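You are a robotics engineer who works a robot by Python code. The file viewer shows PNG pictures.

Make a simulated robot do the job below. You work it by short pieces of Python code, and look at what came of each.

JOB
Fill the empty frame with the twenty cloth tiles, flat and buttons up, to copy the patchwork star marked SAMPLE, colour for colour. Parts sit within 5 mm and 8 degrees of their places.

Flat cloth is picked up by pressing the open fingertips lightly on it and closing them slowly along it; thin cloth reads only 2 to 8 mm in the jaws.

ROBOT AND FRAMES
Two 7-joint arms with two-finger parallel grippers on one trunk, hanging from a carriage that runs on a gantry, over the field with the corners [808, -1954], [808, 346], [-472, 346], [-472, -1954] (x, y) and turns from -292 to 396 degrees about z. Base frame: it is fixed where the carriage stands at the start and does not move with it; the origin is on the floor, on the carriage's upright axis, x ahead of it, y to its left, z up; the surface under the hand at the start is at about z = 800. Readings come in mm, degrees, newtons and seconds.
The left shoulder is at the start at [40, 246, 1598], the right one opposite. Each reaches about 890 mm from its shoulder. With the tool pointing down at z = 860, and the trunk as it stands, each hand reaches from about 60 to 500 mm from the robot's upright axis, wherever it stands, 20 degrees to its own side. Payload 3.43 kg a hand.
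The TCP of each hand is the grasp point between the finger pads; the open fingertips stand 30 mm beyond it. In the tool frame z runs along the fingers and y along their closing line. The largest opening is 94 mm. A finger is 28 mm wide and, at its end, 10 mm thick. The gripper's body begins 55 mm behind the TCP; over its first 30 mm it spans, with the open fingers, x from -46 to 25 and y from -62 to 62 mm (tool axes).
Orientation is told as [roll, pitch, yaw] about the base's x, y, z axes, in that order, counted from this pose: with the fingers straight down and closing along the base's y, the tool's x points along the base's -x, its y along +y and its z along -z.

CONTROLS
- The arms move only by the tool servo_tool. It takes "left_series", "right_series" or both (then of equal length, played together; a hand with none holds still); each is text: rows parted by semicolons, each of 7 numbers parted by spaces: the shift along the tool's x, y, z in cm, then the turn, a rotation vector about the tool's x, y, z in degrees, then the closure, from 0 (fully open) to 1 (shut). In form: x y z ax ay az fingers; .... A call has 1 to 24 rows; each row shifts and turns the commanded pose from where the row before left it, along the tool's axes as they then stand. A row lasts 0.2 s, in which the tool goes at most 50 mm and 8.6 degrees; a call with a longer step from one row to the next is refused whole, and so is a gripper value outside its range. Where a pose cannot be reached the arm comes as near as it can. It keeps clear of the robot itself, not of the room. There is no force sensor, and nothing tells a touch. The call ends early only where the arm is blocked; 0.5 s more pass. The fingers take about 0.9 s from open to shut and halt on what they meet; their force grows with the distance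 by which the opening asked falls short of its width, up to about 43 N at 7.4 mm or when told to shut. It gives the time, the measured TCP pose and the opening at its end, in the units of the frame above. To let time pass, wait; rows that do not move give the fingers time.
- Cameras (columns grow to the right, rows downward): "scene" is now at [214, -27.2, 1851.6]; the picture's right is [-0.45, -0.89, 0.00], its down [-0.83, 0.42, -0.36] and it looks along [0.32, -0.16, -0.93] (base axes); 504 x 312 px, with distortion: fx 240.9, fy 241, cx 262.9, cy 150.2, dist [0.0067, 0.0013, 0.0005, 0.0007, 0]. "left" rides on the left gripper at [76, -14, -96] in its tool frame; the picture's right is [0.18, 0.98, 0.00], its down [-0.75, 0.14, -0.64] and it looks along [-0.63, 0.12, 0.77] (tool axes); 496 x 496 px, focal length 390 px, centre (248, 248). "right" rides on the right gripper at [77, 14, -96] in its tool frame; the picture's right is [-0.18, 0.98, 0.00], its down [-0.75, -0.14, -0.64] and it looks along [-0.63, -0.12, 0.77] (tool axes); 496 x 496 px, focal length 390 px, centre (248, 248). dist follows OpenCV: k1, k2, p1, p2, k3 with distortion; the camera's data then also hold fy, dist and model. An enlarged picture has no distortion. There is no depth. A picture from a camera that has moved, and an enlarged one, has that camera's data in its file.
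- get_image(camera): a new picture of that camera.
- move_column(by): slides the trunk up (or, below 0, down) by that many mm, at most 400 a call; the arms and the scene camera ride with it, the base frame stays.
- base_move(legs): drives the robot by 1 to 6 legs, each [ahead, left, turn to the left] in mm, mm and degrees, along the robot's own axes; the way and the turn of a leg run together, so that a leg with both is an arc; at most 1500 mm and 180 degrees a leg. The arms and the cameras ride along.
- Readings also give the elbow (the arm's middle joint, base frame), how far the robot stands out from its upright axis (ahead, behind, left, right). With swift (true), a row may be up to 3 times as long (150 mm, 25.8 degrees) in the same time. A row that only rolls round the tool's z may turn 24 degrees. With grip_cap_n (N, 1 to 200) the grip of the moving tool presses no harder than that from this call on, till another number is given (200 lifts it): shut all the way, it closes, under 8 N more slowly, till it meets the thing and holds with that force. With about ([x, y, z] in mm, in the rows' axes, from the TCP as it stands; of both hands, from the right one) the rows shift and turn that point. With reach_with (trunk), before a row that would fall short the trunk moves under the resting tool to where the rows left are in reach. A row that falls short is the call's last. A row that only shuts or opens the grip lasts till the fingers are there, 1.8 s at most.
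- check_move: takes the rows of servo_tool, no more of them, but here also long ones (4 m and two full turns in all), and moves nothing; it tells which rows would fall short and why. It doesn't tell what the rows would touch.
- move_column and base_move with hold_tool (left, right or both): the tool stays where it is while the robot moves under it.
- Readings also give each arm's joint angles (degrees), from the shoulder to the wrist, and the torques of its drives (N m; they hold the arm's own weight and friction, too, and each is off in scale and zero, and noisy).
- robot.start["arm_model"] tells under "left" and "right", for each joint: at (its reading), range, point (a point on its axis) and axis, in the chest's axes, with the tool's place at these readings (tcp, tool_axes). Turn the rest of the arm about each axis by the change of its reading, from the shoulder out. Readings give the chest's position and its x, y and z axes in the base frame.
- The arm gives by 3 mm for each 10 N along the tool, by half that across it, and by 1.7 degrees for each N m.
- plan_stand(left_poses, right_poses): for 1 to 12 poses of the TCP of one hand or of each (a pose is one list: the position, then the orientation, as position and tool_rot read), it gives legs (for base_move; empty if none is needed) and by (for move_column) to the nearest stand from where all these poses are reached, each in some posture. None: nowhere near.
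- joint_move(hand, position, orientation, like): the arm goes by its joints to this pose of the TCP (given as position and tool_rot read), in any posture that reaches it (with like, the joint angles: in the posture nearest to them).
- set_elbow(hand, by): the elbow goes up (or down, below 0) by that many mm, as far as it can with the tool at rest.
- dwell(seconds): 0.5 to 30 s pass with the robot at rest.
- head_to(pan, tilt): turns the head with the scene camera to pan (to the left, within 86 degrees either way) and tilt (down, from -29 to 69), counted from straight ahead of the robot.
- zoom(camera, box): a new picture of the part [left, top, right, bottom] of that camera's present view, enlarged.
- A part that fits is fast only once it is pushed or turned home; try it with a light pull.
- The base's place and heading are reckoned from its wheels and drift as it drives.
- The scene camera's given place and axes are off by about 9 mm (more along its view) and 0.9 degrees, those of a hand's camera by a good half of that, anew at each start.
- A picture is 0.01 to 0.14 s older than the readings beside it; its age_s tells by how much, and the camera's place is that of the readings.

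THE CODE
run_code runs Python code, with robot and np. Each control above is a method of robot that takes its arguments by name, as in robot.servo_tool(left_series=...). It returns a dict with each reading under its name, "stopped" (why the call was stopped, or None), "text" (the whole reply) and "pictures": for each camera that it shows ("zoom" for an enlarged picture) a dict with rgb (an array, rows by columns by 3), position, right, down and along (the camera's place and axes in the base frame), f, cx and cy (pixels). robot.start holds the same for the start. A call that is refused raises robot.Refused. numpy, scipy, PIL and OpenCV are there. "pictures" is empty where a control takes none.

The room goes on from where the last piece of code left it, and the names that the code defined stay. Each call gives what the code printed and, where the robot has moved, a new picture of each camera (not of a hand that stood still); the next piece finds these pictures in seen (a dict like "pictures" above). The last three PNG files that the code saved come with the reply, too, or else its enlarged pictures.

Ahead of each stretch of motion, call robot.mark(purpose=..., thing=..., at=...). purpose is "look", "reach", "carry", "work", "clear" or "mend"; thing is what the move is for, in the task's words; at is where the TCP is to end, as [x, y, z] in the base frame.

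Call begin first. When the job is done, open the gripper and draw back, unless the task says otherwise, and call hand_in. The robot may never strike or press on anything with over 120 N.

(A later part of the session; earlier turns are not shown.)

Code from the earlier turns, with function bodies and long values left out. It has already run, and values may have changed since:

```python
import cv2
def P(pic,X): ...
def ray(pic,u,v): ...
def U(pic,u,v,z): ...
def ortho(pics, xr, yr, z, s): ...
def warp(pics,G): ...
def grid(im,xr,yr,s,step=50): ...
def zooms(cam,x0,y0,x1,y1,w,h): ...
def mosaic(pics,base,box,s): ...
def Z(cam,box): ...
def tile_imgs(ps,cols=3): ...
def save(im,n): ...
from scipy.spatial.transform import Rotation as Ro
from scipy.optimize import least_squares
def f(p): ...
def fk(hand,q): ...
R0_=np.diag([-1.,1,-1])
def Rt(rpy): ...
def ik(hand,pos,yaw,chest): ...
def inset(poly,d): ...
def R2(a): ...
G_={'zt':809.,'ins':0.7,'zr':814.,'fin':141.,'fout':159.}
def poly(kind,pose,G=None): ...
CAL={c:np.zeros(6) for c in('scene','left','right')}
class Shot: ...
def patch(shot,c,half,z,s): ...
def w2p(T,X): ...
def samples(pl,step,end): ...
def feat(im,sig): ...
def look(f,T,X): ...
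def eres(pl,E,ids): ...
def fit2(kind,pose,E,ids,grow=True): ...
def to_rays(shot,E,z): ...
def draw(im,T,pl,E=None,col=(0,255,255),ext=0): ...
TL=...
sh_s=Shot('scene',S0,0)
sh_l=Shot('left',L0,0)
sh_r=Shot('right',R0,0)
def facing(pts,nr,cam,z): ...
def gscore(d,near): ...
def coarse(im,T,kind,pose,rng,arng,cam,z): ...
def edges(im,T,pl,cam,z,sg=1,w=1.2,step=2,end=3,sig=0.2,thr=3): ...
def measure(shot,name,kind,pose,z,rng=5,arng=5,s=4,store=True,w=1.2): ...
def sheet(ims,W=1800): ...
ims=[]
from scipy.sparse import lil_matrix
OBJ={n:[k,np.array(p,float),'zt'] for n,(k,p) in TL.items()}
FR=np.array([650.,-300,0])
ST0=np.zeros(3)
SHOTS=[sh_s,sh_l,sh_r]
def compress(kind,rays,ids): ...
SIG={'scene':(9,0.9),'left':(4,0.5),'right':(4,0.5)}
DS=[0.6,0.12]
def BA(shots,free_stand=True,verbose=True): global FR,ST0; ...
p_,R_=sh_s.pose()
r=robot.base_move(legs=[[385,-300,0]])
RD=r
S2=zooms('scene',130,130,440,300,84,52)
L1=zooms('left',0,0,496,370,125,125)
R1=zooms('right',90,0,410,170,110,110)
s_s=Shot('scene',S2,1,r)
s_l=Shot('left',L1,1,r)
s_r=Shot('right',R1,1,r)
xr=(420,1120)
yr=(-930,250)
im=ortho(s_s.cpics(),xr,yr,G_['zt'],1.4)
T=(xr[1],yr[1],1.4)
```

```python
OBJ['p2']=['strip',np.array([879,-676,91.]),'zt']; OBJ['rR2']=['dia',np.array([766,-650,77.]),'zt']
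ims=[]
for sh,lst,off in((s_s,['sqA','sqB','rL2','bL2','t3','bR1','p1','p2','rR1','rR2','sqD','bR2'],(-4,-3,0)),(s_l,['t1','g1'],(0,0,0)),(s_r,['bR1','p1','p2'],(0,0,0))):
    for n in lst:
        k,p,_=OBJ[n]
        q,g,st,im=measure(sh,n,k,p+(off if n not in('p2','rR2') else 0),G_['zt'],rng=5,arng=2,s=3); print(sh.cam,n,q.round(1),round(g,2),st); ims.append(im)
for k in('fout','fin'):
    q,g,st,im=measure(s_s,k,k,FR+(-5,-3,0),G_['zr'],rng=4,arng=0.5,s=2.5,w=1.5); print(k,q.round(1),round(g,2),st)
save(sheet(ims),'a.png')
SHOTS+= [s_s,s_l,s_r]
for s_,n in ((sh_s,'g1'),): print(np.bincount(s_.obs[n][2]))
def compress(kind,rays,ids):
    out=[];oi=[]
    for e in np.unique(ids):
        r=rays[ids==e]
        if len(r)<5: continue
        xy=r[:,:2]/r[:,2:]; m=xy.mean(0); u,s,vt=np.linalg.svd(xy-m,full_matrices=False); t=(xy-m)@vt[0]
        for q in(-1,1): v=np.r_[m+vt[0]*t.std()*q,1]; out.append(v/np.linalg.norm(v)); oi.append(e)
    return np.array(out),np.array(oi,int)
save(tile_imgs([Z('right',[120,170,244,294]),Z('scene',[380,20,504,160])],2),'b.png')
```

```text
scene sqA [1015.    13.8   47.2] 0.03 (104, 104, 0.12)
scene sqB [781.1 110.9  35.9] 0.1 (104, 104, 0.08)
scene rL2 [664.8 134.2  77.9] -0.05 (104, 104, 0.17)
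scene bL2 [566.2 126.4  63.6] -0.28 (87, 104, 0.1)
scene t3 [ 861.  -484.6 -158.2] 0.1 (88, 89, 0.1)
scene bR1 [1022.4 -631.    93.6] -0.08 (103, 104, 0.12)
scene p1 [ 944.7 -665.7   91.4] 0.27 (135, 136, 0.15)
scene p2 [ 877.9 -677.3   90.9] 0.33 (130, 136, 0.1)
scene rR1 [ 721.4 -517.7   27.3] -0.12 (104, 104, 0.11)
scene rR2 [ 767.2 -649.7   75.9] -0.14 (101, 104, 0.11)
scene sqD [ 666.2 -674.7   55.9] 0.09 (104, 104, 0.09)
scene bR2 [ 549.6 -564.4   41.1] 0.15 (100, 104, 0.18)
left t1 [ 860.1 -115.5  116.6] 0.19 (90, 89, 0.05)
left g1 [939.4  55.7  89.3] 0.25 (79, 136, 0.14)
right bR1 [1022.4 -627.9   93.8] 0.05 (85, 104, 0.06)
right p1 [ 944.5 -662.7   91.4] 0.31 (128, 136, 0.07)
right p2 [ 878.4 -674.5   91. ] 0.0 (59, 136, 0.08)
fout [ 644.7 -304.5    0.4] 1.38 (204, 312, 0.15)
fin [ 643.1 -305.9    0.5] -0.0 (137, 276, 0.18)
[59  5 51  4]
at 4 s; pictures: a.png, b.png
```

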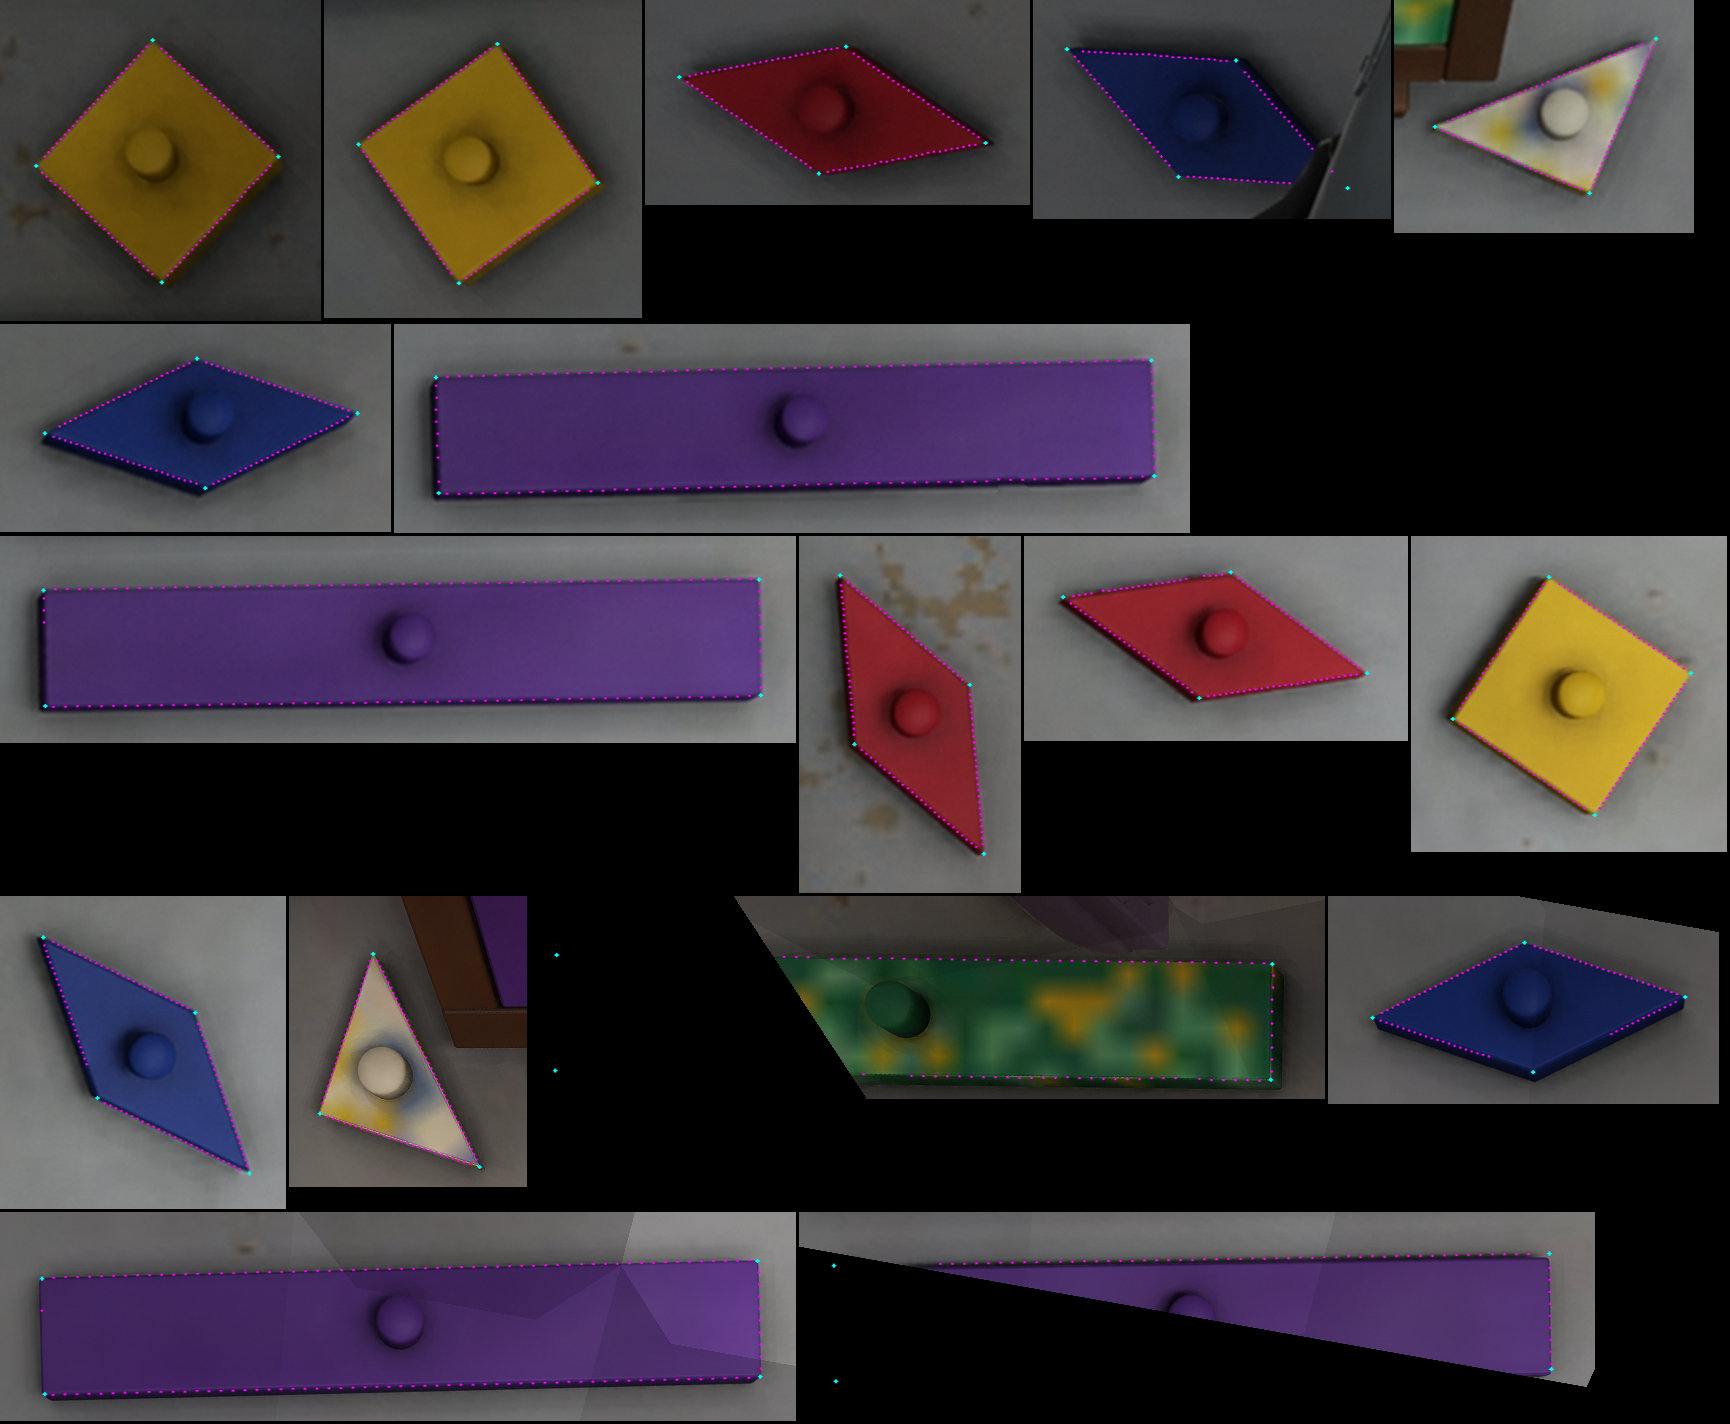

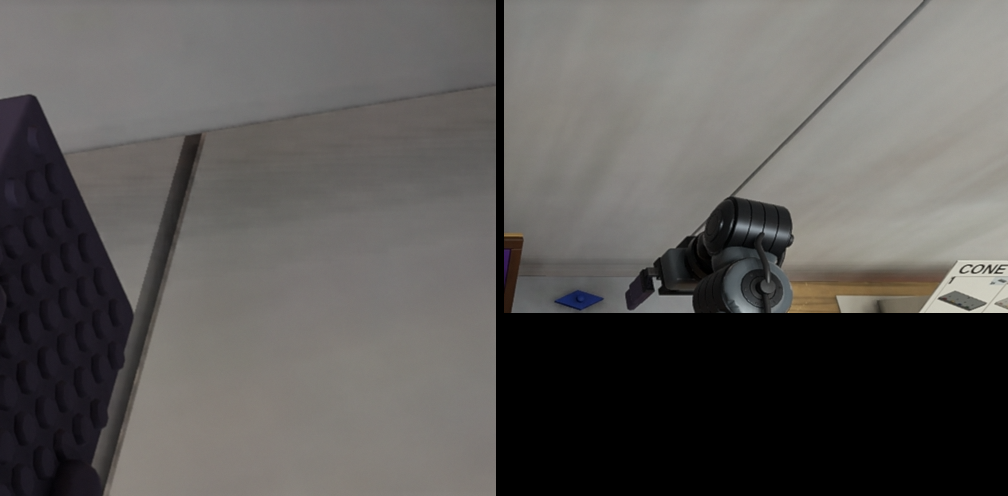

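```python
s_r.obs.pop('p2'); s_s.obs.pop('fin'); s_s.obs.pop('fout')
BA(SHOTS)
for n,o in OBJ.items(): print(n,o[1].round(1))
print([s.d.round(2) for s in SHOTS])
def sray(sh,pic,u,v):
    p,R=sh.pose(); d=R@np.array([(u-pic['cx'])/pic['f'],(v-pic['cy'])/pic['f'],1]); return p,d/np.linalg.norm(d)
za=Z('right',[120,170,244,294]); zb=Z('scene',[380,20,504,160])
def inter(a,b):
    t=np.linalg.solve(np.stack([a[1][:2],-b[1][:2]],1),b[0][:2]-a[0][:2]); return a[0]+a[1]*t[0]
print('wall seam',inter(sray(s_r,za,195,135),sray(s_s,zb,735-504,192)), inter(sray(s_r,za,110,450),sray(s_s,zb,925-504,3)))
p,d=sray(s_r,za,195,135); print('table edge',p+d*(G_['zt']-9-p[2])/d[2])
ims=[]
for k in('fout','fin'):
    q,g,st,im=measure(s_s,k,k,FR,G_['zr'],rng=3,arng=0.5,s=2.8,w=1.0,store=False); print(k,q.round(1),round(g,2),st); ims.append(im)
save(sheet(ims,2000),'a.png')
```

```text
scene [ -5.92 -14.22   3.03   0.56   0.03  -0.33] +- [2.87 2.81 2.96 0.11 0.15 0.28]
left [ 3.19  2.97  2.85 -0.08 -0.18 -0.26] +- [2.57 2.7  2.6  0.15 0.23 0.24]
right [-4.46 -0.57 -1.58  0.22  0.11  0.06] +- [2.66 2.73 2.64 0.15 0.22 0.24]
{'zt': (805.91, 2.74), 'ins': (0.72, 0.05), 'zr': (811.7, 2.8), 'fin': (141.07, 0.36), 'fout': (158.48, 0.41), 'zf': (814.0, 10.0)} FR [ 648.53 -303.27    0.41] [2.66 2.63 0.3 ] ST0 [-6.37 -0.15  0.07]
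rms 0.57 bad []
sqA [1016.8   14.4   47.1]
g1 [942.3  51.5  89.3]
g2 [871.2  61.7  95.4]
sqB [783.5 111.4  35.8]
t1 [ 863.5 -119.1  116.5]
t2 [752.1  -0.4  47.8]
bL1 [708.  -77.2   1.6]
rL1 [568.9 -31.4  96.2]
t3 [ 862.  -482.4 -158.4]
bR1 [1023.1 -629.3   93.6]
p1 [ 945.4 -663.7   91.3]
t4 [ 796.8 -855.2   71.7]
sqC [ 626.7 -834.3   54.7]
rL2 [667.8 134.6  77.9]
bL2 [569.9 126.8  63.3]
rR1 [ 722.2 -515.1   27.1]
bR2 [ 551.1 -561.1   41.4]
sqD [ 667.2 -671.6   55.7]
p2 [ 878.5 -675.1   90.7]
rR2 [ 768.  -646.9   75.8]
[array([-0.  , -0.19,  0.12, -0.  , -0.03, -0.01]), array([-0.04,  0.32,  0.26,  0.08, -0.01, -0.  ]), array([ 0.02, -0.13,  0.4 ,  0.  , -0.08, -0.01]), array([-0.02,  0.2 , -0.11, -0.  ,  0.04,  0.03]), array([ 0.12, -0.23, -0.27, -0.1 ,  0.  ,  0.01]), array([-0.07,  0.03, -0.38,  0.01,  0.09,  0.01])]
wall seam [1117.98589003 -827.48118266  735.69607063] [1118.37585921 -826.75429035  898.03127911]
table edge [1081.2259375  -806.03884661  796.91189201]
fout [ 646.2 -302.7    0.3] 0.06 (268, 312, 0.14)
fin [ 646.4 -302.2    0.3] 0.63 (279, 280, 0.15)
at 4 s; pictures: a.png
```

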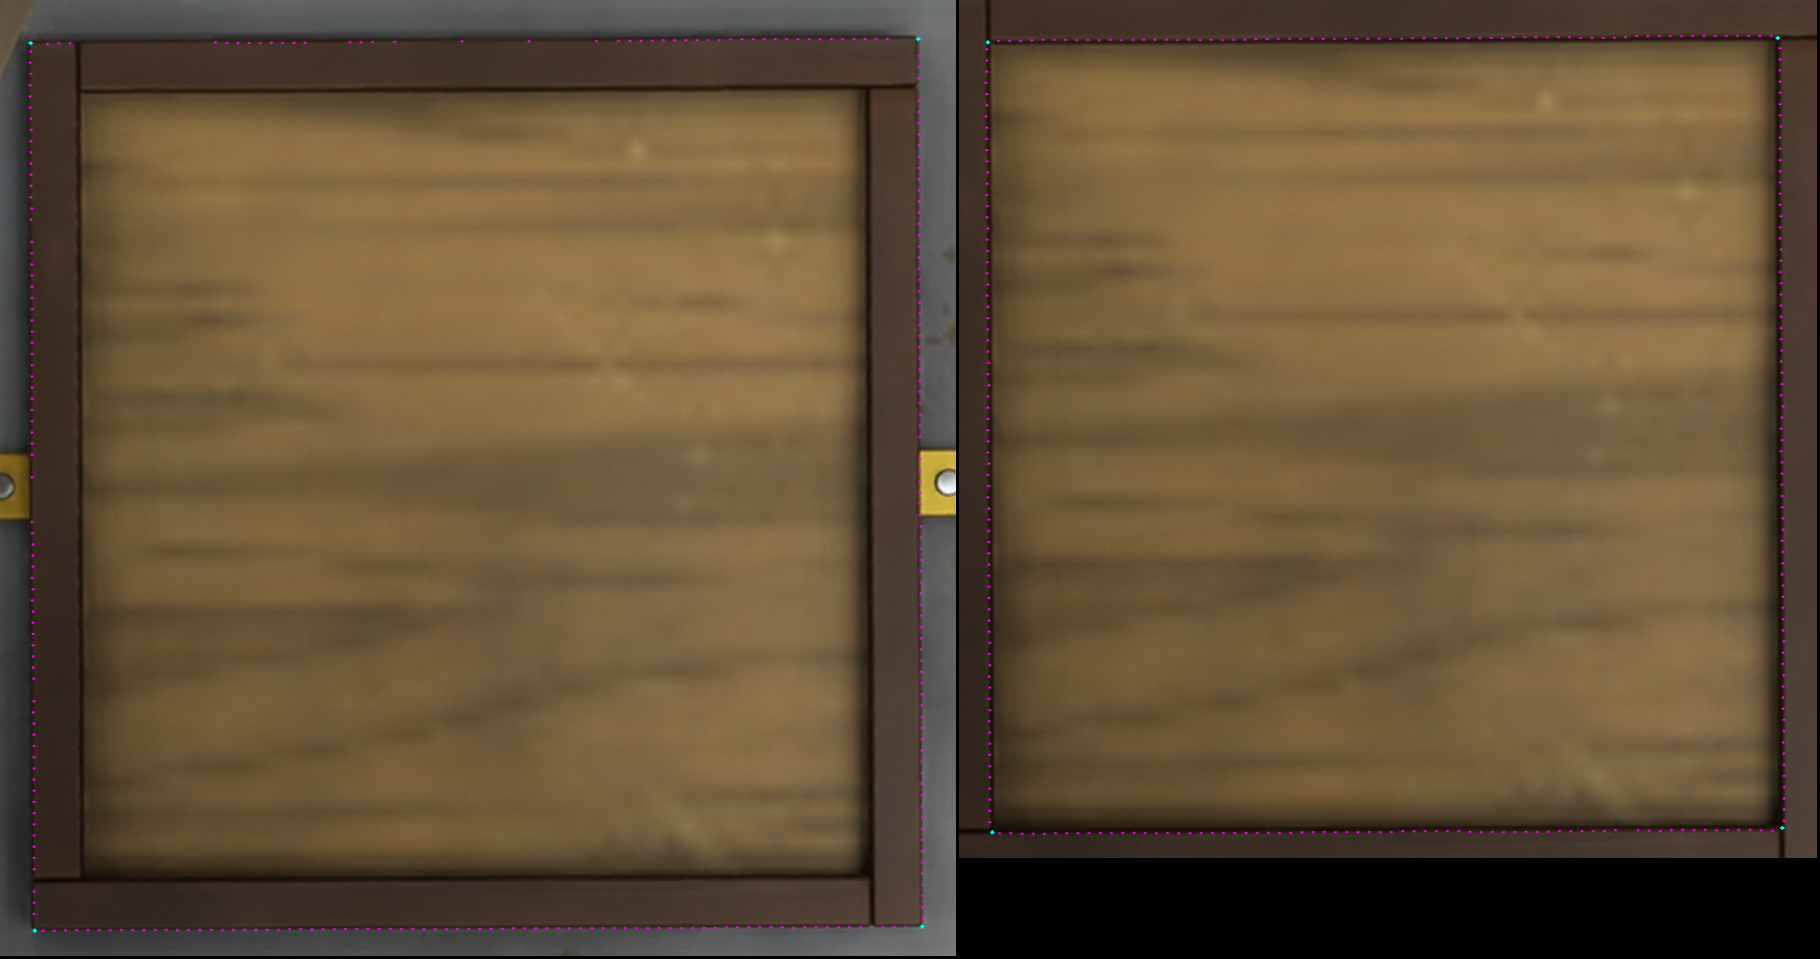

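```python
for k in('fout','fin'): measure(s_s,k,k,(646.3,-302.4,.3),G_['zr'],rng=0,s=2.8,w=1.0)
MOUNT={'left':(np.array([75.7,-14.5,-95.8]),np.array([[0.1838,-0.7535,-0.6312],[0.983,0.1405,0.1184],[0,-0.6422,0.7665]])),
       'right':(np.array([77.3,14.1,-96.0]),np.array([[-0.1843,-0.7545,-0.6298],[0.9829,-0.1413,-0.1183],[0,-0.6409,0.7676]]))}
for c in MOUNT:
    u,_,vt=np.linalg.svd(MOUNT[c][1]); MOUNT[c]=(MOUNT[c][0],u@vt)
def cam_in_tool(c,cal=None):
    cal=CAL[c] if cal is None else cal; p,R=MOUNT[c]
    return p+R@cal[:3],R@Ro.from_rotvec(np.radians(cal[3:])).as_matrix()
def tproj(c,pic,X):
    p,R=cam_in_tool(c); d=(np.array(X,float)-p)@R
    return np.stack([pic['cx']+pic['f']*d[...,0]/d[...,2],pic['cy']+pic['f']*d[...,1]/d[...,2]],-1)
zf=[('left',Z('left',[65,122,155,212])),('left',Z('left',[345,165,435,255])),('right',Z('right',[90,180,180,270])),('right',Z('right',[355,135,445,225]))]
ims=[]
for (c,z),sg in zip(zf,(-1,1,-1,1)):
    im=np.clip(255*(z['rgb']/255.)**0.6,0,255).astype(np.uint8)
    uv=tproj(c,z,[(14,47*sg,30),(-14,47*sg,30),(14,57*sg,30)]); print(c,uv.round(1).tolist())
    im=cv2.resize(im,None,fx=1.5,fy=1.5,interpolation=cv2.INTER_CUBIC)
    for q in uv: cv2.circle(im,(int(q[0]*1.5),int(q[1]*1.5)),3,(0,255,0),-1)
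    ims.append(im)
save(tile_imgs(ims,2),'a.png')
print([cam_in_tool(c)[0] for c in MOUNT])
```

```text
left [[241.5, -11.0], [258.2, 383.5], [68.9, -41.8]]
left [[181.3, 16.7], [29.8, 354.2], [325.6, 42.5]]
right [[216.6, 32.0], [355.0, 348.7], [77.4, 55.7]]
right [[180.6, 37.6], [164.5, 404.8], [345.9, 9.4]]
[array([ 72.25065393, -10.61417166, -95.5200854 ]), array([ 79.54975446,   9.98174398, -96.85265301])]
at 4 s; pictures: a.png
```

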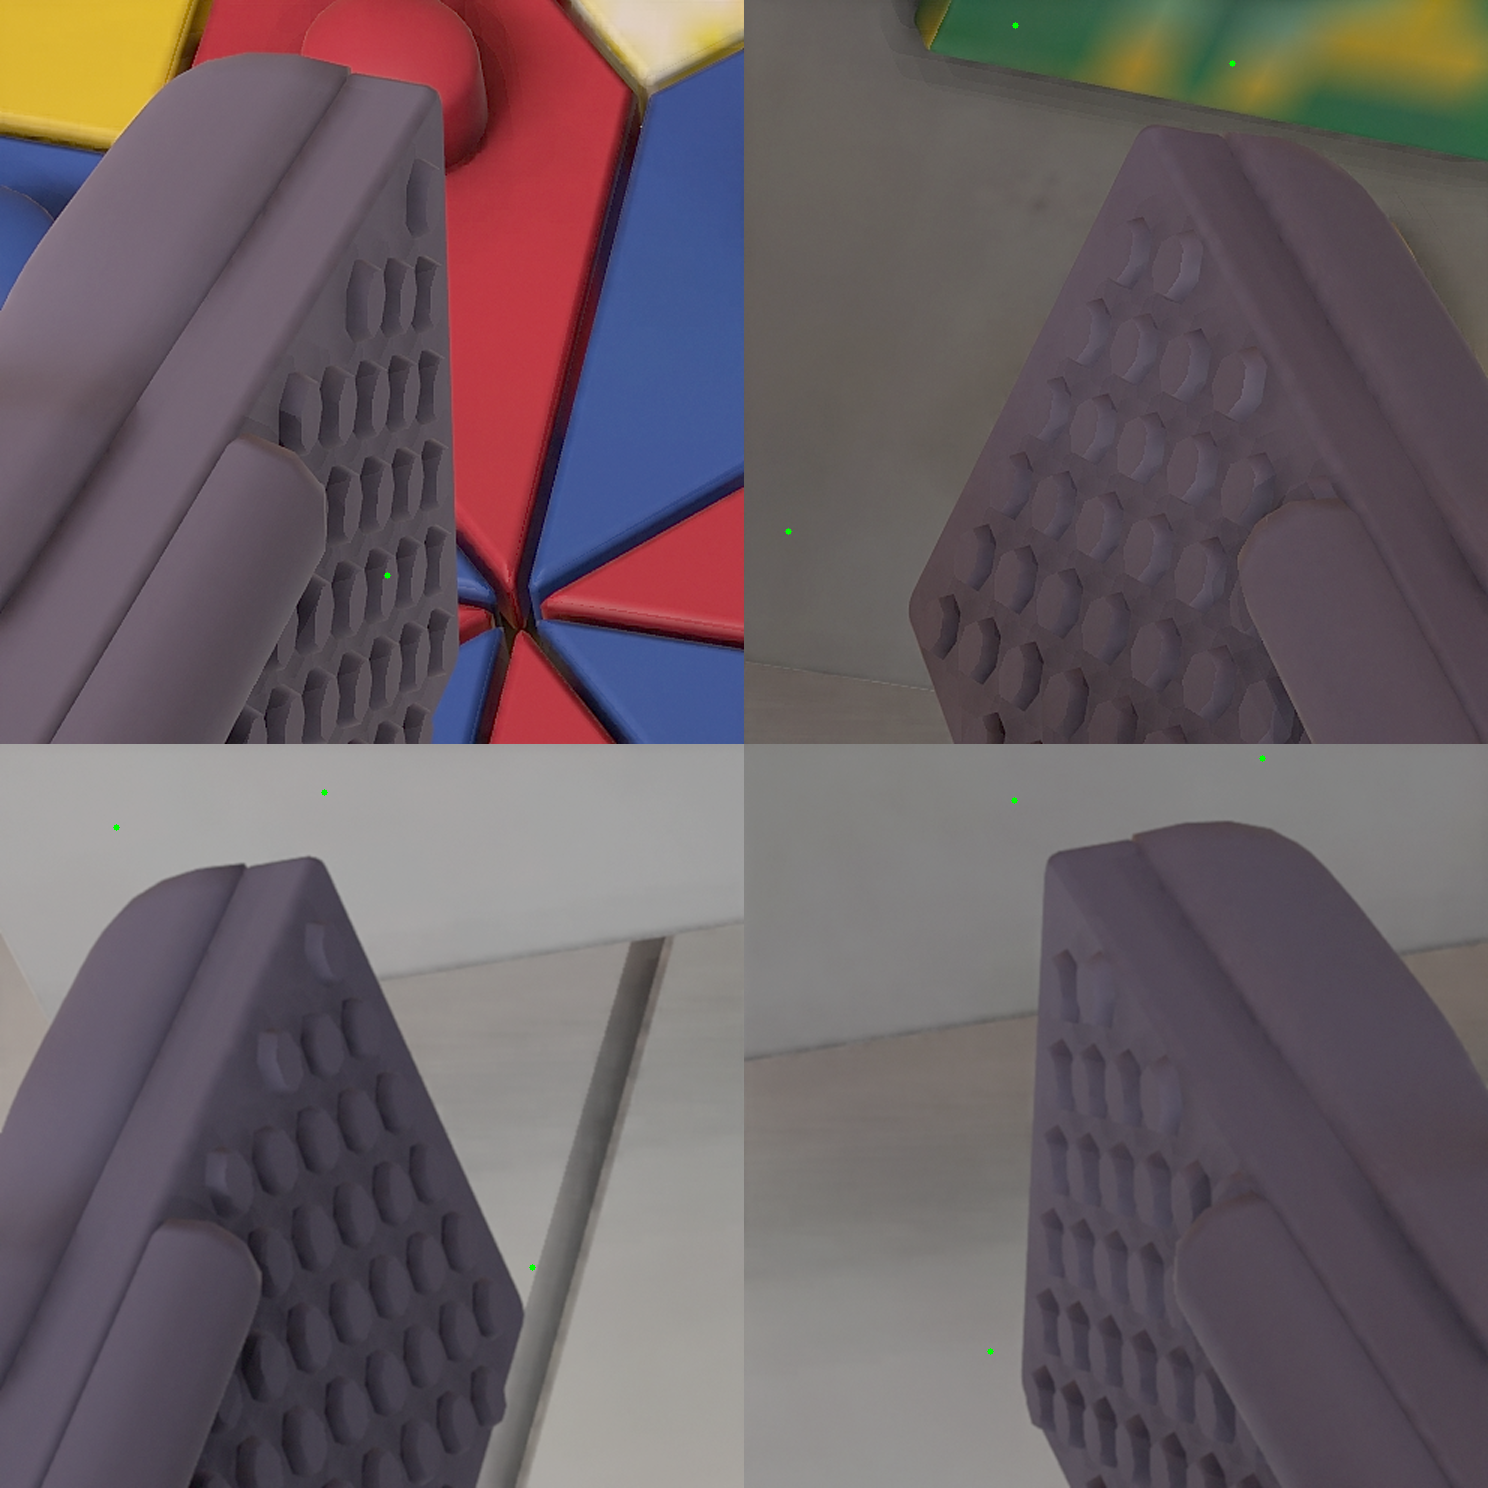

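```python
from scipy.optimize._numdiff import approx_derivative, group_columns
FT=[]
for (c,z),sg,pp in zip(zf,(-1,1,-1,1),([(440,88),(459,660)],[(404,122),(161,610)],[(321,110),(527,572)],[(303,109),(277,654)])):
    for sx,(u,v) in zip((1,-1),pp): FT.append((c,sx,sg,np.array([(u/1.5-z['cx'])/z['f'],(v/1.5-z['cy'])/z['f']])))
G_.update(hw=14.,hg=47.5,tz=30.)
def BA(shots,verbose=True,nfev=40):
    global FR,ST0
    names=sorted({n for s in shots for n in s.obs if n not in('fin','fout')})
    gk=['zt','ins','zr','fin','fout','zf','hw','hg','tz']; gp=np.array([807,.7,813,141,159,813.,14,47.5,30]); gs=np.array([10,.5,10,2,3,10.,.7,.7,.4])
    cams=list(CAL)
    x0=np.r_[np.concatenate([CAL[c] for c in cams]),[G_[k] for k in gk],FR,ST0,np.concatenate([s.d for s in shots]),np.concatenate([OBJ[n][1] for n in names])]
    oF=27; oS=33; oO=oS+6*len(shots); ob=[]
    for i,s in enumerate(shots):
        for n,(k,r,ids) in s.obs.items():
            r2,i2=compress(k,r,ids)
            if len(i2): ob.append((i,n,k,r2,i2))
    def res(x,split=False):
        G=dict(zip(gk,x[18:oF])); out=[]; ps=[]; loc={k:poly(k,(0,0,0),G) for k in('fin','fout','dia','sq','tri','strip')}
        for i,s in enumerate(shots):
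            c=cams.index(s.cam); p,R=s.pose(x[6*c:6*c+6],x[oS+6*i:oS+6*i+6])
            if s.stand==0:
                Rz=np.eye(3); Rz[:2,:2]=R2(x[32]); p=Rz@p+[x[30],x[31],0]; R=Rz@R
            ps.append((p,R))
        for i,n,k,r,ids in ob:
            p,R=ps[i]
            if k in('fin','fout'): pose=x[27:30]; z=G['zr']
            else: j=names.index(n); pose=x[oO+3*j:oO+3*j+3]; z=G[OBJ[n][2]]
            d=r@R.T; E=p[:2]+d[:,:2]*((z-p[2])/d[:,2])[:,None]
            sg=0.12+0.0002*np.linalg.norm(np.r_[E.mean(0),z]-p)
            out.append(eres(loc[k]@R2(pose[2]).T+pose[:2],E,ids)/sg)
        ft=[]
        for c,sx,sg,m in FT:
            ci=cams.index(c); p,R=cam_in_tool(c,x[6*ci:6*ci+6]); d=(np.array([sx*G['hw'],sg*G['hg'],G['tz']])-p)@R
            ft.append((d[:2]/d[2]-m)/0.002)
        if split: return out,ft
        pr=[x[6*c:6*c+6]/np.repeat(SIG[cn],3) for c,cn in enumerate(cams)]+[(x[18:oF]-gp)/gs,(x[27:30]-x0[27:30])/20,x[30:33]/[10,10,1]]
        pr+=[x[oS+6*i:oS+6*i+6]/np.repeat(getattr(s,'ds',DS),3) for i,s in enumerate(shots)]+[(x[oO:]-x0[oO:])/20]
        o=np.concatenate(out); o=np.sign(o)*np.sqrt(4*np.log1p(o*o/4))
        return np.concatenate([o]+ft+pr)
    m=len(res(x0)); sp=lil_matrix((m,len(x0))); row=0
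    for i,n,k,r,ids in ob:
        sl=slice(row,row+len(ids)); c=cams.index(shots[i].cam)
        sp[sl,6*c:6*c+6]=1; sp[sl,18:33]=1; sp[sl,oS+6*i:oS+6*i+6]=1
        if k not in('fin','fout'): j=names.index(n); sp[sl,oO+3*j:oO+3*j+3]=1
        row+=len(ids)
    sp[row:row+2*len(FT),6:27]=1; row+=2*len(FT)
    for j in range(len(x0)): sp[row,j]=1; row+=1
    sp=sp.tocsr(); gr=group_columns(sp)
    jac=lambda x:approx_derivative(res,x,method='2-point',abs_step=1e-4,sparsity=(sp,gr)).toarray()
    r=least_squares(res,x0,jac=jac,max_nfev=nfev,x_scale='jac',ftol=1e-4); x=r.x
    sd=np.sqrt(np.diag(np.linalg.inv(r.jac.T@r.jac+1e-8*np.eye(len(x)))))
    for c,cn in enumerate(cams): CAL[cn]=x[6*c:6*c+6].copy()
    G_.update(zip(gk,map(float,x[18:oF]))); FR=x[27:30].copy(); ST0=x[30:33].copy()
    for i,s in enumerate(shots): s.d=x[oS+6*i:oS+6*i+6].copy()
    for j,n in enumerate(names): OBJ[n][1]=x[oO+3*j:oO+3*j+3].copy()
    if verbose:
        for c,cn in enumerate(cams): print(cn,CAL[cn].round(2),'+-',sd[6*c:6*c+6].round(2))
        print({k:(round(G_[k],2),round(float(s),2)) for k,s in zip(gk,sd[18:oF])},'FR',FR.round(2),sd[27:30].round(2))
        o,ft=res(x,True); print('rms',np.concatenate(o).std().round(2),'ft',np.concatenate(ft).std().round(2),'bad',[(i,n,round(float(abs(q).max()),1)) for (i,n,*_),q in zip(ob,o) if abs(q).max()>3.5])
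BA(SHOTS)
print([cam_in_tool(c)[0] for c in MOUNT]); print({n:OBJ[n][1].round(1) for n in('g2','p2')})
def tcp_from_cam(sh,corrected=False):
    p,R=MOUNT[sh.cam]; Rr=sh.R0@R.T; pos=sh.p0-Rr@p
    if corrected: pos=pos+sh.d[:3]; Rr=Ro.from_rotvec(np.radians(sh.d[3:])).as_matrix()@Rr
    return np.r_[pos,Ro.from_matrix(Rr@R0_.T).as_euler('xyz',degrees=True)]
for s in(sh_l,s_l,sh_r,s_r): print(s.cam,tcp_from_cam(s).round(2),s.rd and s.rd[s.cam+'_position'])
CMD={'left':np.array([842.2,-229.6,1111.1,0.36]),'right':np.array([909.7,-668.6,1118.2,0.36])}
GRIP={'left':0.,'right':0.}
def clo(w): return float(np.clip(1-w/94.1,0,1))
def rows(hand,path):
    cur=CMD[hand].copy(); out=[]
    for q in path:
        d=Rt([0,0,cur[3]]).T@(np.array(q[:3])-cur[:3])/10
        out.append('%.4f %.4f %.4f 0 0 %.4f %.4f'%(*d,-(q[3]-cur[3]),q[4])); cur=np.array(q[:4],float)
    return '; '.join(out)
def ease(n):
    # trapezoid speed profile, cumulative share after each row
    w=np.minimum(np.minimum(np.arange(n)+1,n-np.arange(n))/2.5,1); return np.cumsum(w)/w.sum()
def line(a,b,g0,g1,vmax=42,amax=8.2,nmin=2):
    a=np.array(a,float);b=np.array(b,float)
    for n in range(nmin,60):
        s=ease(n); ds=np.diff(np.r_[0,s]).max()
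        if ds*np.linalg.norm((b-a)[:3])<=vmax and ds*abs(b[3]-a[3])<=amax: break
    return [np.r_[a+(b-a)*t,g0+(g1-g0)*t] for t in s]
LOG=[]
def go(left=None,right=None,**kw):
    global RD
    ps={h:p for h,p in(('left',left),('right',right)) if p is not None}
    n=max(len(p) for p in ps.values())
    for h in ps: ps[h]=list(ps[h])+[ps[h][-1]]*(n-len(ps[h]))
    RD=robot.servo_tool(**{h+'_series':rows(h,p) for h,p in ps.items()},**kw)
    for h,p in ps.items():
        CMD[h]=np.array(p[-1][:4],float); GRIP[h]=p[-1][4]
        e=np.r_[RD[h+'_position']-CMD[h][:3],np.array(RD[h+'_tool_rot'])-[0,0,CMD[h][3]]]; LOG.append((h,CMD[h].copy(),e))
        print(h,'n',n,'cmd',CMD[h].round(1),'read-cmd',e.round(1),'w',RD[h+'_gripper_width'],'q',np.round(RD[h+'_joint angles']).astype(int).tolist(),'chest',RD['chest position'][2],'t',RD['time_s'])
    if RD['stopped']: print('STOPPED',RD['stopped'],RD['text'])
    return RD
pl_=line(CMD['left'],[*OBJ['g2'][1][:2],1085,OBJ['g2'][1][2]-90],0,clo(36))
pr_=line(CMD['right'],[*OBJ['p2'][1][:2],1085,OBJ['p2'][1][2]-90],0,clo(36),nmin=len(pl_))
print(robot.check_move(left_series=rows('left',pl_),right_series=rows('right',pr_))['text'])
```

```text
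scene [-3.47 -9.68  6.63  0.72  0.07 -0.17] +- [1.35 1.25 1.84 0.1  0.11 0.12]
left [-1.59 -1.85  5.42 -0.27 -0.08 -0.03] +- [0.41 0.49 1.51 0.13 0.14 0.1 ]
right [-4.19 -3.    0.2   0.28 -0.17  0.18] +- [0.41 0.48 1.57 0.14 0.14 0.1 ]
{'zt': (803.17, 1.59), 'ins': (0.75, 0.04), 'zr': (812.51, 1.6), 'fin': (140.66, 0.22), 'fout': (157.73, 0.25), 'zf': (813.0, 10.0), 'hw': (13.66, 0.18), 'hg': (47.3, 0.5), 'tz': (29.91, 0.4)} FR [ 646.31 -304.59    0.18] [1.12 0.92 0.12]
rms 1.11 ft 0.31 bad [(1, 'rL1', 4.1), (2, 'fin', 11.3)]
[array([ 73.38508246, -15.6867535 , -90.45883683]), array([ 80.2084058 ,  10.3770162 , -93.92694237])]
{'g2': array([871.7,  59. ,  95.1]), 'p2': array([ 877.4, -677.2,   90.6])}
left [ 458.06   70.69 1112.02    0.01   -0.09   -0.02] None
left [ 842.19 -230.93 1111.56    0.08    0.12    0.41] [841.7, -229.7, 1111.1]
right [ 522.94 -367.88 1118.43    0.01   -0.02   -0.  ] None
right [ 909.84 -668.95 1118.92    0.01   -0.09    0.39] [910.5, -668.5, 1118.2]
every row is in reach
at 4 s; pictures: scene
```

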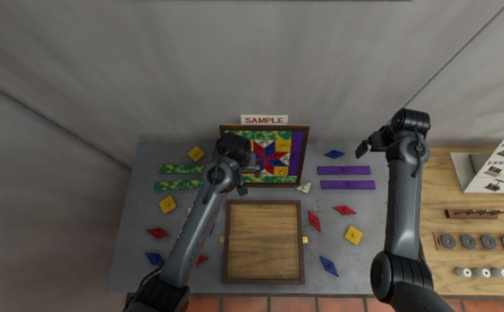

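```python
sh_r.obs.pop('fin'); sh_s.obs.pop('fin'); sh_l.obs.pop('rL1')
BA(SHOTS)
CMD['left'][:3]=[842.0,-230.3,1111.4]; CMD['right'][:3]=[910.0,-668.7,1118.5]
pl_=line(CMD['left'],[*OBJ['g2'][1][:2],1085,OBJ['g2'][1][2]-90],0,clo(36))
pr_=line(CMD['right'],[*OBJ['p2'][1][:2],1085,OBJ['p2'][1][2]-90],0,clo(36),nmin=len(pl_))
robot.mark(purpose='reach',thing='green and purple strip tiles',at=[*pl_[-1][:2],885])
go(pl_,pr_)
def shoot(cam,box=None,n=None):
    if cam=='scene': pics=zooms('scene',*box,84,52)
    else: pics=zooms(cam,*(box or(0,0,496,340)),n or 130,n or 130)
    return Shot(cam,pics,1,RD)
s_l2=shoot('left',(0,0,496,260)); s_r2=shoot('right',(0,0,496,260))
S3=shoot('scene',(140,130,400,300))
RD=robot.move_column(by=-200); print(RD['text'])
for h in CMD: CMD[h][2]-=200
```

```text
scene [ -3.83 -10.     5.84   0.72   0.08  -0.17] +- [1.45 1.39 1.86 0.11 0.11 0.12]
left [-1.74 -2.02  5.14 -0.35 -0.03 -0.02] +- [0.42 0.5  1.52 0.14 0.14 0.1 ]
right [-4.2  -3.19 -0.1   0.2  -0.17  0.16] +- [0.42 0.5  1.58 0.14 0.14 0.1 ]
{'zt': (803.85, 1.61), 'ins': (0.74, 0.04), 'zr': (813.21, 1.61), 'fin': (140.96, 0.24), 'fout': (157.78, 0.25), 'zf': (813.0, 10.0), 'hw': (13.69, 0.18), 'hg': (47.39, 0.5), 'tz': (29.92, 0.4)} FR [ 646.31 -304.43    0.13] [1.14 0.94 0.12]
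rms 0.6 ft 0.3 bad []
left n 9 cmd [ 871.9   59.3 1085.     5.1] read-cmd [ 0.5  0.9  0.6 -0.1 -0.2 -0.1] w 36.2 q [12, 2, 17, 83, -9, -95, -3] chest 1597.8 t 6.5
right n 9 cmd [ 877.5 -677.2 1085.     0.6] read-cmd [ 0.1  0.5  0.5  0.1  0.  -0.2] w 36.1 q [12, 3, 16, 82, -1, -95, -15] chest 1597.8 t 6.5
time_s: 9.4
left_position: [871.6, 60.5, 886.0]
left_tool_rot: [0.0, -0.2, 5.0]
left_gripper_width: 36.2
left_joint angles: [11.9, 2.4, 17.5, 83.2, -12.7, -95.2, -0.3]
left_joint torques: [14.6, 3.53, -0.01, 7.93, -0.21, 0.1, 0.0]
left_elbow: [525.1, -35.9, 1075.2]
right_position: [877.9, -676.6, 885.7]
right_tool_rot: [0.1, 0.0, 0.4]
right_gripper_width: 36.1
right_joint angles: [12.2, 3.4, 15.6, 82.4, 0.1, -95.1, -16.1]
right_joint torques: [13.8, 4.48, -0.08, 9.01, 0.11, 0.06, 0.0]
right_elbow: [525.3, -577.5, 1073.3]
trunk travel left (down, up): [-551.0, 230.0]
robot x, y, heading: [386.6, -304.5, 0.4]
stands out: [537.0, 94.0, 412.0, 422.0]
chest position: [385.0, -305.5, 1397.6]
chest axes: [[1.0, 0.0062, 0.0001], [-0.0062, 1.0, 0.0001], [-0.0001, -0.0001, 1.0]]
head pan, tilt: [-0.1, 68.8]
at 9 s; pictures: scene, right, left, 182_zoom.png, 183_zoom.png, 184_zoom.png
```

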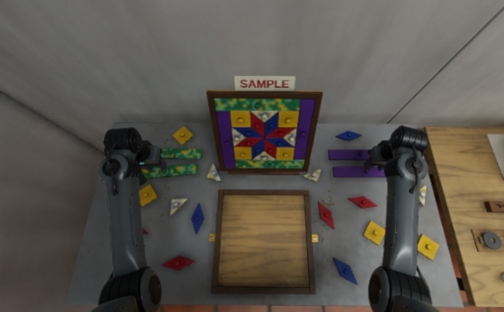

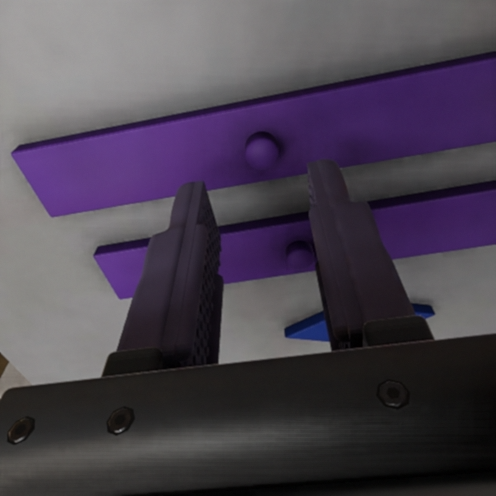

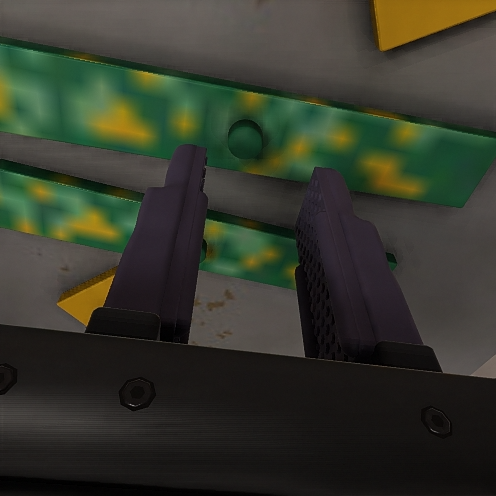

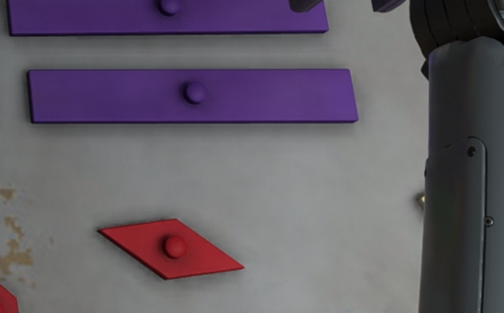

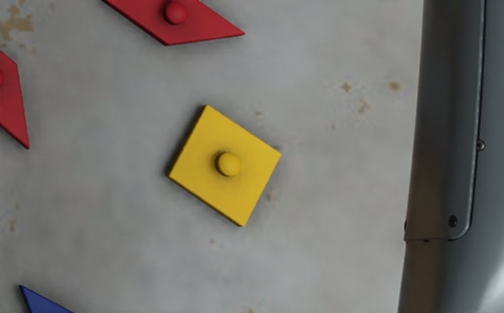

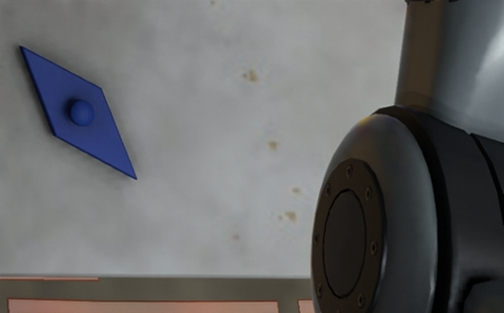

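```python
import itertools
def finger_boxes(w):
    B=[]
    for sg in(1,-1):
        for (x0,x1),(y0,y1),(z0,z1) in(((-15,15),(w/2-1,w/2+11),(5,30.8)),((-16,17),(w/2-2,w/2+19),(-45,12)),((-20,20),(w/2-2,w/2+22),(-60,-35))):
            B.append(np.array(list(itertools.product((x0,x1),(sg*y0,sg*y1),(z0,z1)))))
    B.append(np.array(list(itertools.product((-46,27),(-75,75),(-55,-70)))))
    return B
def mask_fingers(cam,pic,w):
    im=np.ascontiguousarray(np.maximum(pic['rgb'],1))
    for b in finger_boxes(w):
        h=cv2.convexHull(tproj(cam,pic,b).astype(np.float32)); cv2.fillConvexPoly(im,np.round(h).astype(np.int32),(0,0,0))
    return dict(pic,rgb=im)
def level(pics,ref):
    out=[]
    for p in pics:
        H,W=p['rgb'].shape[:2]; u,v=np.meshgrid(np.arange(4,W,8.),np.arange(4,H,8.))
        uu=ref['cx']+(u-p['cx'])/p['f']*ref['f']-.5; vv=ref['cy']+(v-p['cy'])/p['f']*ref['f']-.5
        a=cv2.remap(np.ascontiguousarray(ref['rgb']),uu.astype(np.float32),vv.astype(np.float32),cv2.INTER_LINEAR,borderMode=cv2.BORDER_REPLICATE).mean((0,1)); b=p['rgb'][4::8,4::8].mean((0,1))
        out.append(dict(p,rgb=np.clip(p['rgb']*((a+2)/(b+2)),1,255).astype(np.uint8)))
    return out
def shoot(cam,box=None,n=170):
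    ref=robot.get_image(camera=cam)['pictures'][cam]
    if cam=='scene': pics=level(zooms('scene',*box,84,52),ref)
    else: pics=[mask_fingers(cam,p,RD[cam+'_gripper_width']) for p in level(zooms(cam,*(box or(0,0,496,335)),n,n),ref)]
    s=Shot(cam,pics,1,RD); s.ref=ref; s.cmd=CMD[cam].copy() if cam in CMD else None; return s
def vis(sh,kind,pose,z):
    pts,_,_=samples(poly(kind,pose),4,3); X=np.c_[pts,np.full(len(pts),z)]; ok=np.zeros(len(pts),bool)
    for p in sh.cpics():
        uv=P(p,X); H,W=p['rgb'].shape[:2]; k=(uv[:,0]>2)&(uv[:,0]<W-3)&(uv[:,1]>2)&(uv[:,1]<H-3)&((X-p['position'])@p['along']>0)
        i=np.where(k)[0]; ok[i[p['rgb'][uv[i,1].astype(int),uv[i,0].astype(int)].sum(-1)>0]]=True
    return ok.mean()
def survey(sh,names,rng=2,minv=0.3,s=4,arng=1,pr=True):
    ims=[]
    for n in names:
        k,p,zk=OBJ[n] if n in OBJ else (n,FR,'zr')
        v=vis(sh,k,p,G_[zk])
        if v<(minv if k in('dia','sq','tri') else minv*0.5 if k=='strip' else 0.05): continue
        try: q,g,st,im=measure(sh,n,k,p,G_[zk],rng=rng,arng=arng if n in OBJ else 0,s=s if n in OBJ else min(s,3),w=1.0)
        except Exception as e: print(n,'fail',e); continue
        good=st[0]>0.55*v*st[1] and abs(g)<0.7
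        if not good: sh.obs.pop(n,None)
        if pr: print(sh.cam,n,(q-p).round(2),round(g,2),st,'vis %.2f'%v,'' if good else 'REJ')
        if good: ims.append(im)
    return ims
s_l2.pics=[mask_fingers('left',p,36) for p in s_l2.pics]; s_r2.pics=[mask_fingers('right',p,36) for p in s_r2.pics]
s_l3=shoot('left'); s_r3=shoot('right'); s_s3=shoot('scene',(130,115,445,305))
ims=[]
for sh in(s_l2,s_r2,s_l3,s_r3): ims+=survey(sh,list(OBJ),rng=3,s=3)
save(sheet(ims),'a.png')
survey(S3,['t1','t2','bL1','rL1','sqA','t3','rR1','rR2','sqD','bR2','bR1','p2','fin','fout'],s=3,pr=False)
survey(s_s3,['t1','t2','bL1','rL1','sqA','t3','rR1','rR2','sqD','sqC','bR2','bR1','fin','fout'],s=3)
SHOTS+=[s_l2,s_r2,S3,s_l3,s_r3,s_s3]
BA(SHOTS)
for s in SHOTS: print(s.cam,s.d.round(2))
save(tile_imgs([Z('left',[204,98,287,181]),Z('right',[220,108,303,191])],2),'b.png')
```

```text
left g1 [ 0.89 -4.   -0.06] 0.26 (126, 136, 0.16) vis 1.00 
left g2 [0.06 2.38 0.09] -0.0 (97, 136, 0.14) vis 0.79 
right bR1 [-0.51  3.56  0.07] -0.01 (48, 104, 0.04) vis 0.52 
right p1 [-0.59  3.98 -0.01] 0.22 (136, 136, 0.06) vis 1.00 
right p2 [-0.93  3.91  0.02] 0.28 (119, 136, 0.07) vis 0.91 
left g1 [ 5.31 -1.32 -0.06] 0.56 (51, 136, 0.18) vis 0.40 
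left g2 [3.22 4.22 0.01] 0.56 (90, 136, 0.15) vis 0.79 
right p1 [ 2.74  1.81 -0.09] 0.51 (61, 136, 0.08) vis 0.46 
right p2 [ 1.54  1.57 -0.09] 0.46 (111, 136, 0.07) vis 0.83 
scene t1 [1.37 0.55 0.01] 0.1 (89, 89, 0.11) vis 1.00 
scene t2 [ 1.38  1.09 -0.06] 0.01 (89, 89, 0.1) vis 1.00 
scene bL1 [ 0.42  0.97 -0.27] -0.16 (104, 104, 0.12) vis 1.00 
scene rL1 [ 0.76  1.69 -0.42] -0.22 (95, 104, 0.17) vis 1.00 
scene sqA [1.7  0.65 0.02] -0.01 (104, 104, 0.06) vis 1.00 
scene t3 [0.87 0.04 0.04] 0.05 (88, 89, 0.09) vis 1.00 
scene rR1 [ 0.69 -0.07  0.17] -0.29 (99, 104, 0.12) vis 1.00 
scene rR2 [ 0.28 -0.18 -0.16] -0.17 (100, 104, 0.11) vis 1.00 
scene sqD [ 0.35 -0.11 -0.09] 0.02 (96, 104, 0.1) vis 1.00 
scene sqC [-0.3 -0.5 -0.4] 0.04 (95, 104, 0.09) vis 1.00 
scene bR2 [ 0.74 -0.03 -0.02] -0.28 (99, 104, 0.09) vis 1.00 
scene bR1 [ 1.27 -0.55 -0.01] -0.11 (104, 104, 0.12) vis 1.00 
scene fin [0.7  0.52 0.02] 0.19 (268, 276, 0.19) vis 1.00 
scene fout [ 1.14  0.53 -0.05] 0.55 (216, 312, 0.09) vis 1.00 
scene [-5.01 -9.3   6.42  0.8   0.11 -0.11] +- [1.   0.99 1.6  0.08 0.08 0.08]
left [-2.19 -2.48  6.57 -0.45  0.14  0.12] +- [0.36 0.44 1.46 0.11 0.12 0.08]
right [-3.88 -3.33  0.82  0.17 -0.3   0.16] +- [0.35 0.42 1.51 0.1  0.11 0.08]
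{'zt': (804.88, 1.34), 'ins': (0.78, 0.02), 'zr': (813.9, 1.37), 'fin': (140.83, 0.16), 'fout': (157.69, 0.17), 'zf': (813.0, 10.0), 'hw': (13.58, 0.18), 'hg': (46.99, 0.48), 'tz': (29.89, 0.4)} FR [ 647.44 -303.08    0.04] [0.86 0.57 0.07]
rms 1.73 ft 0.41 bad [(6, 'g2', 27.1)]
scene [-0.02 -0.21 -0.06  0.05 -0.   -0.04]
left [-0.12  0.5   0.65 -0.06 -0.09  0.02]
right [ 0.12 -0.29  0.43  0.12 -0.13 -0.03]
scene [-0.2   0.36  0.41 -0.01  0.02  0.02]
left [ 0.35  0.14 -0.12  0.   -0.05 -0.07]
right [-0.24  0.13  0.32  0.04  0.02  0.04]
left [ 0.11  0.93  0.37  0.28 -0.05  0.05]
right [ 0.32 -0.69  0.49 -0.17 -0.07 -0.06]
scene [ 0.08 -0.01  0.31  0.02  0.03  0.03]
left [-0.4   0.01 -1.34 -0.05  0.21  0.04]
right [-0.11 -0.75 -0.78 -0.13  0.14 -0.08]
scene [ 0.1  -0.12 -0.68  0.    0.03  0.02]
at 9 s; pictures: a.png, b.png
```

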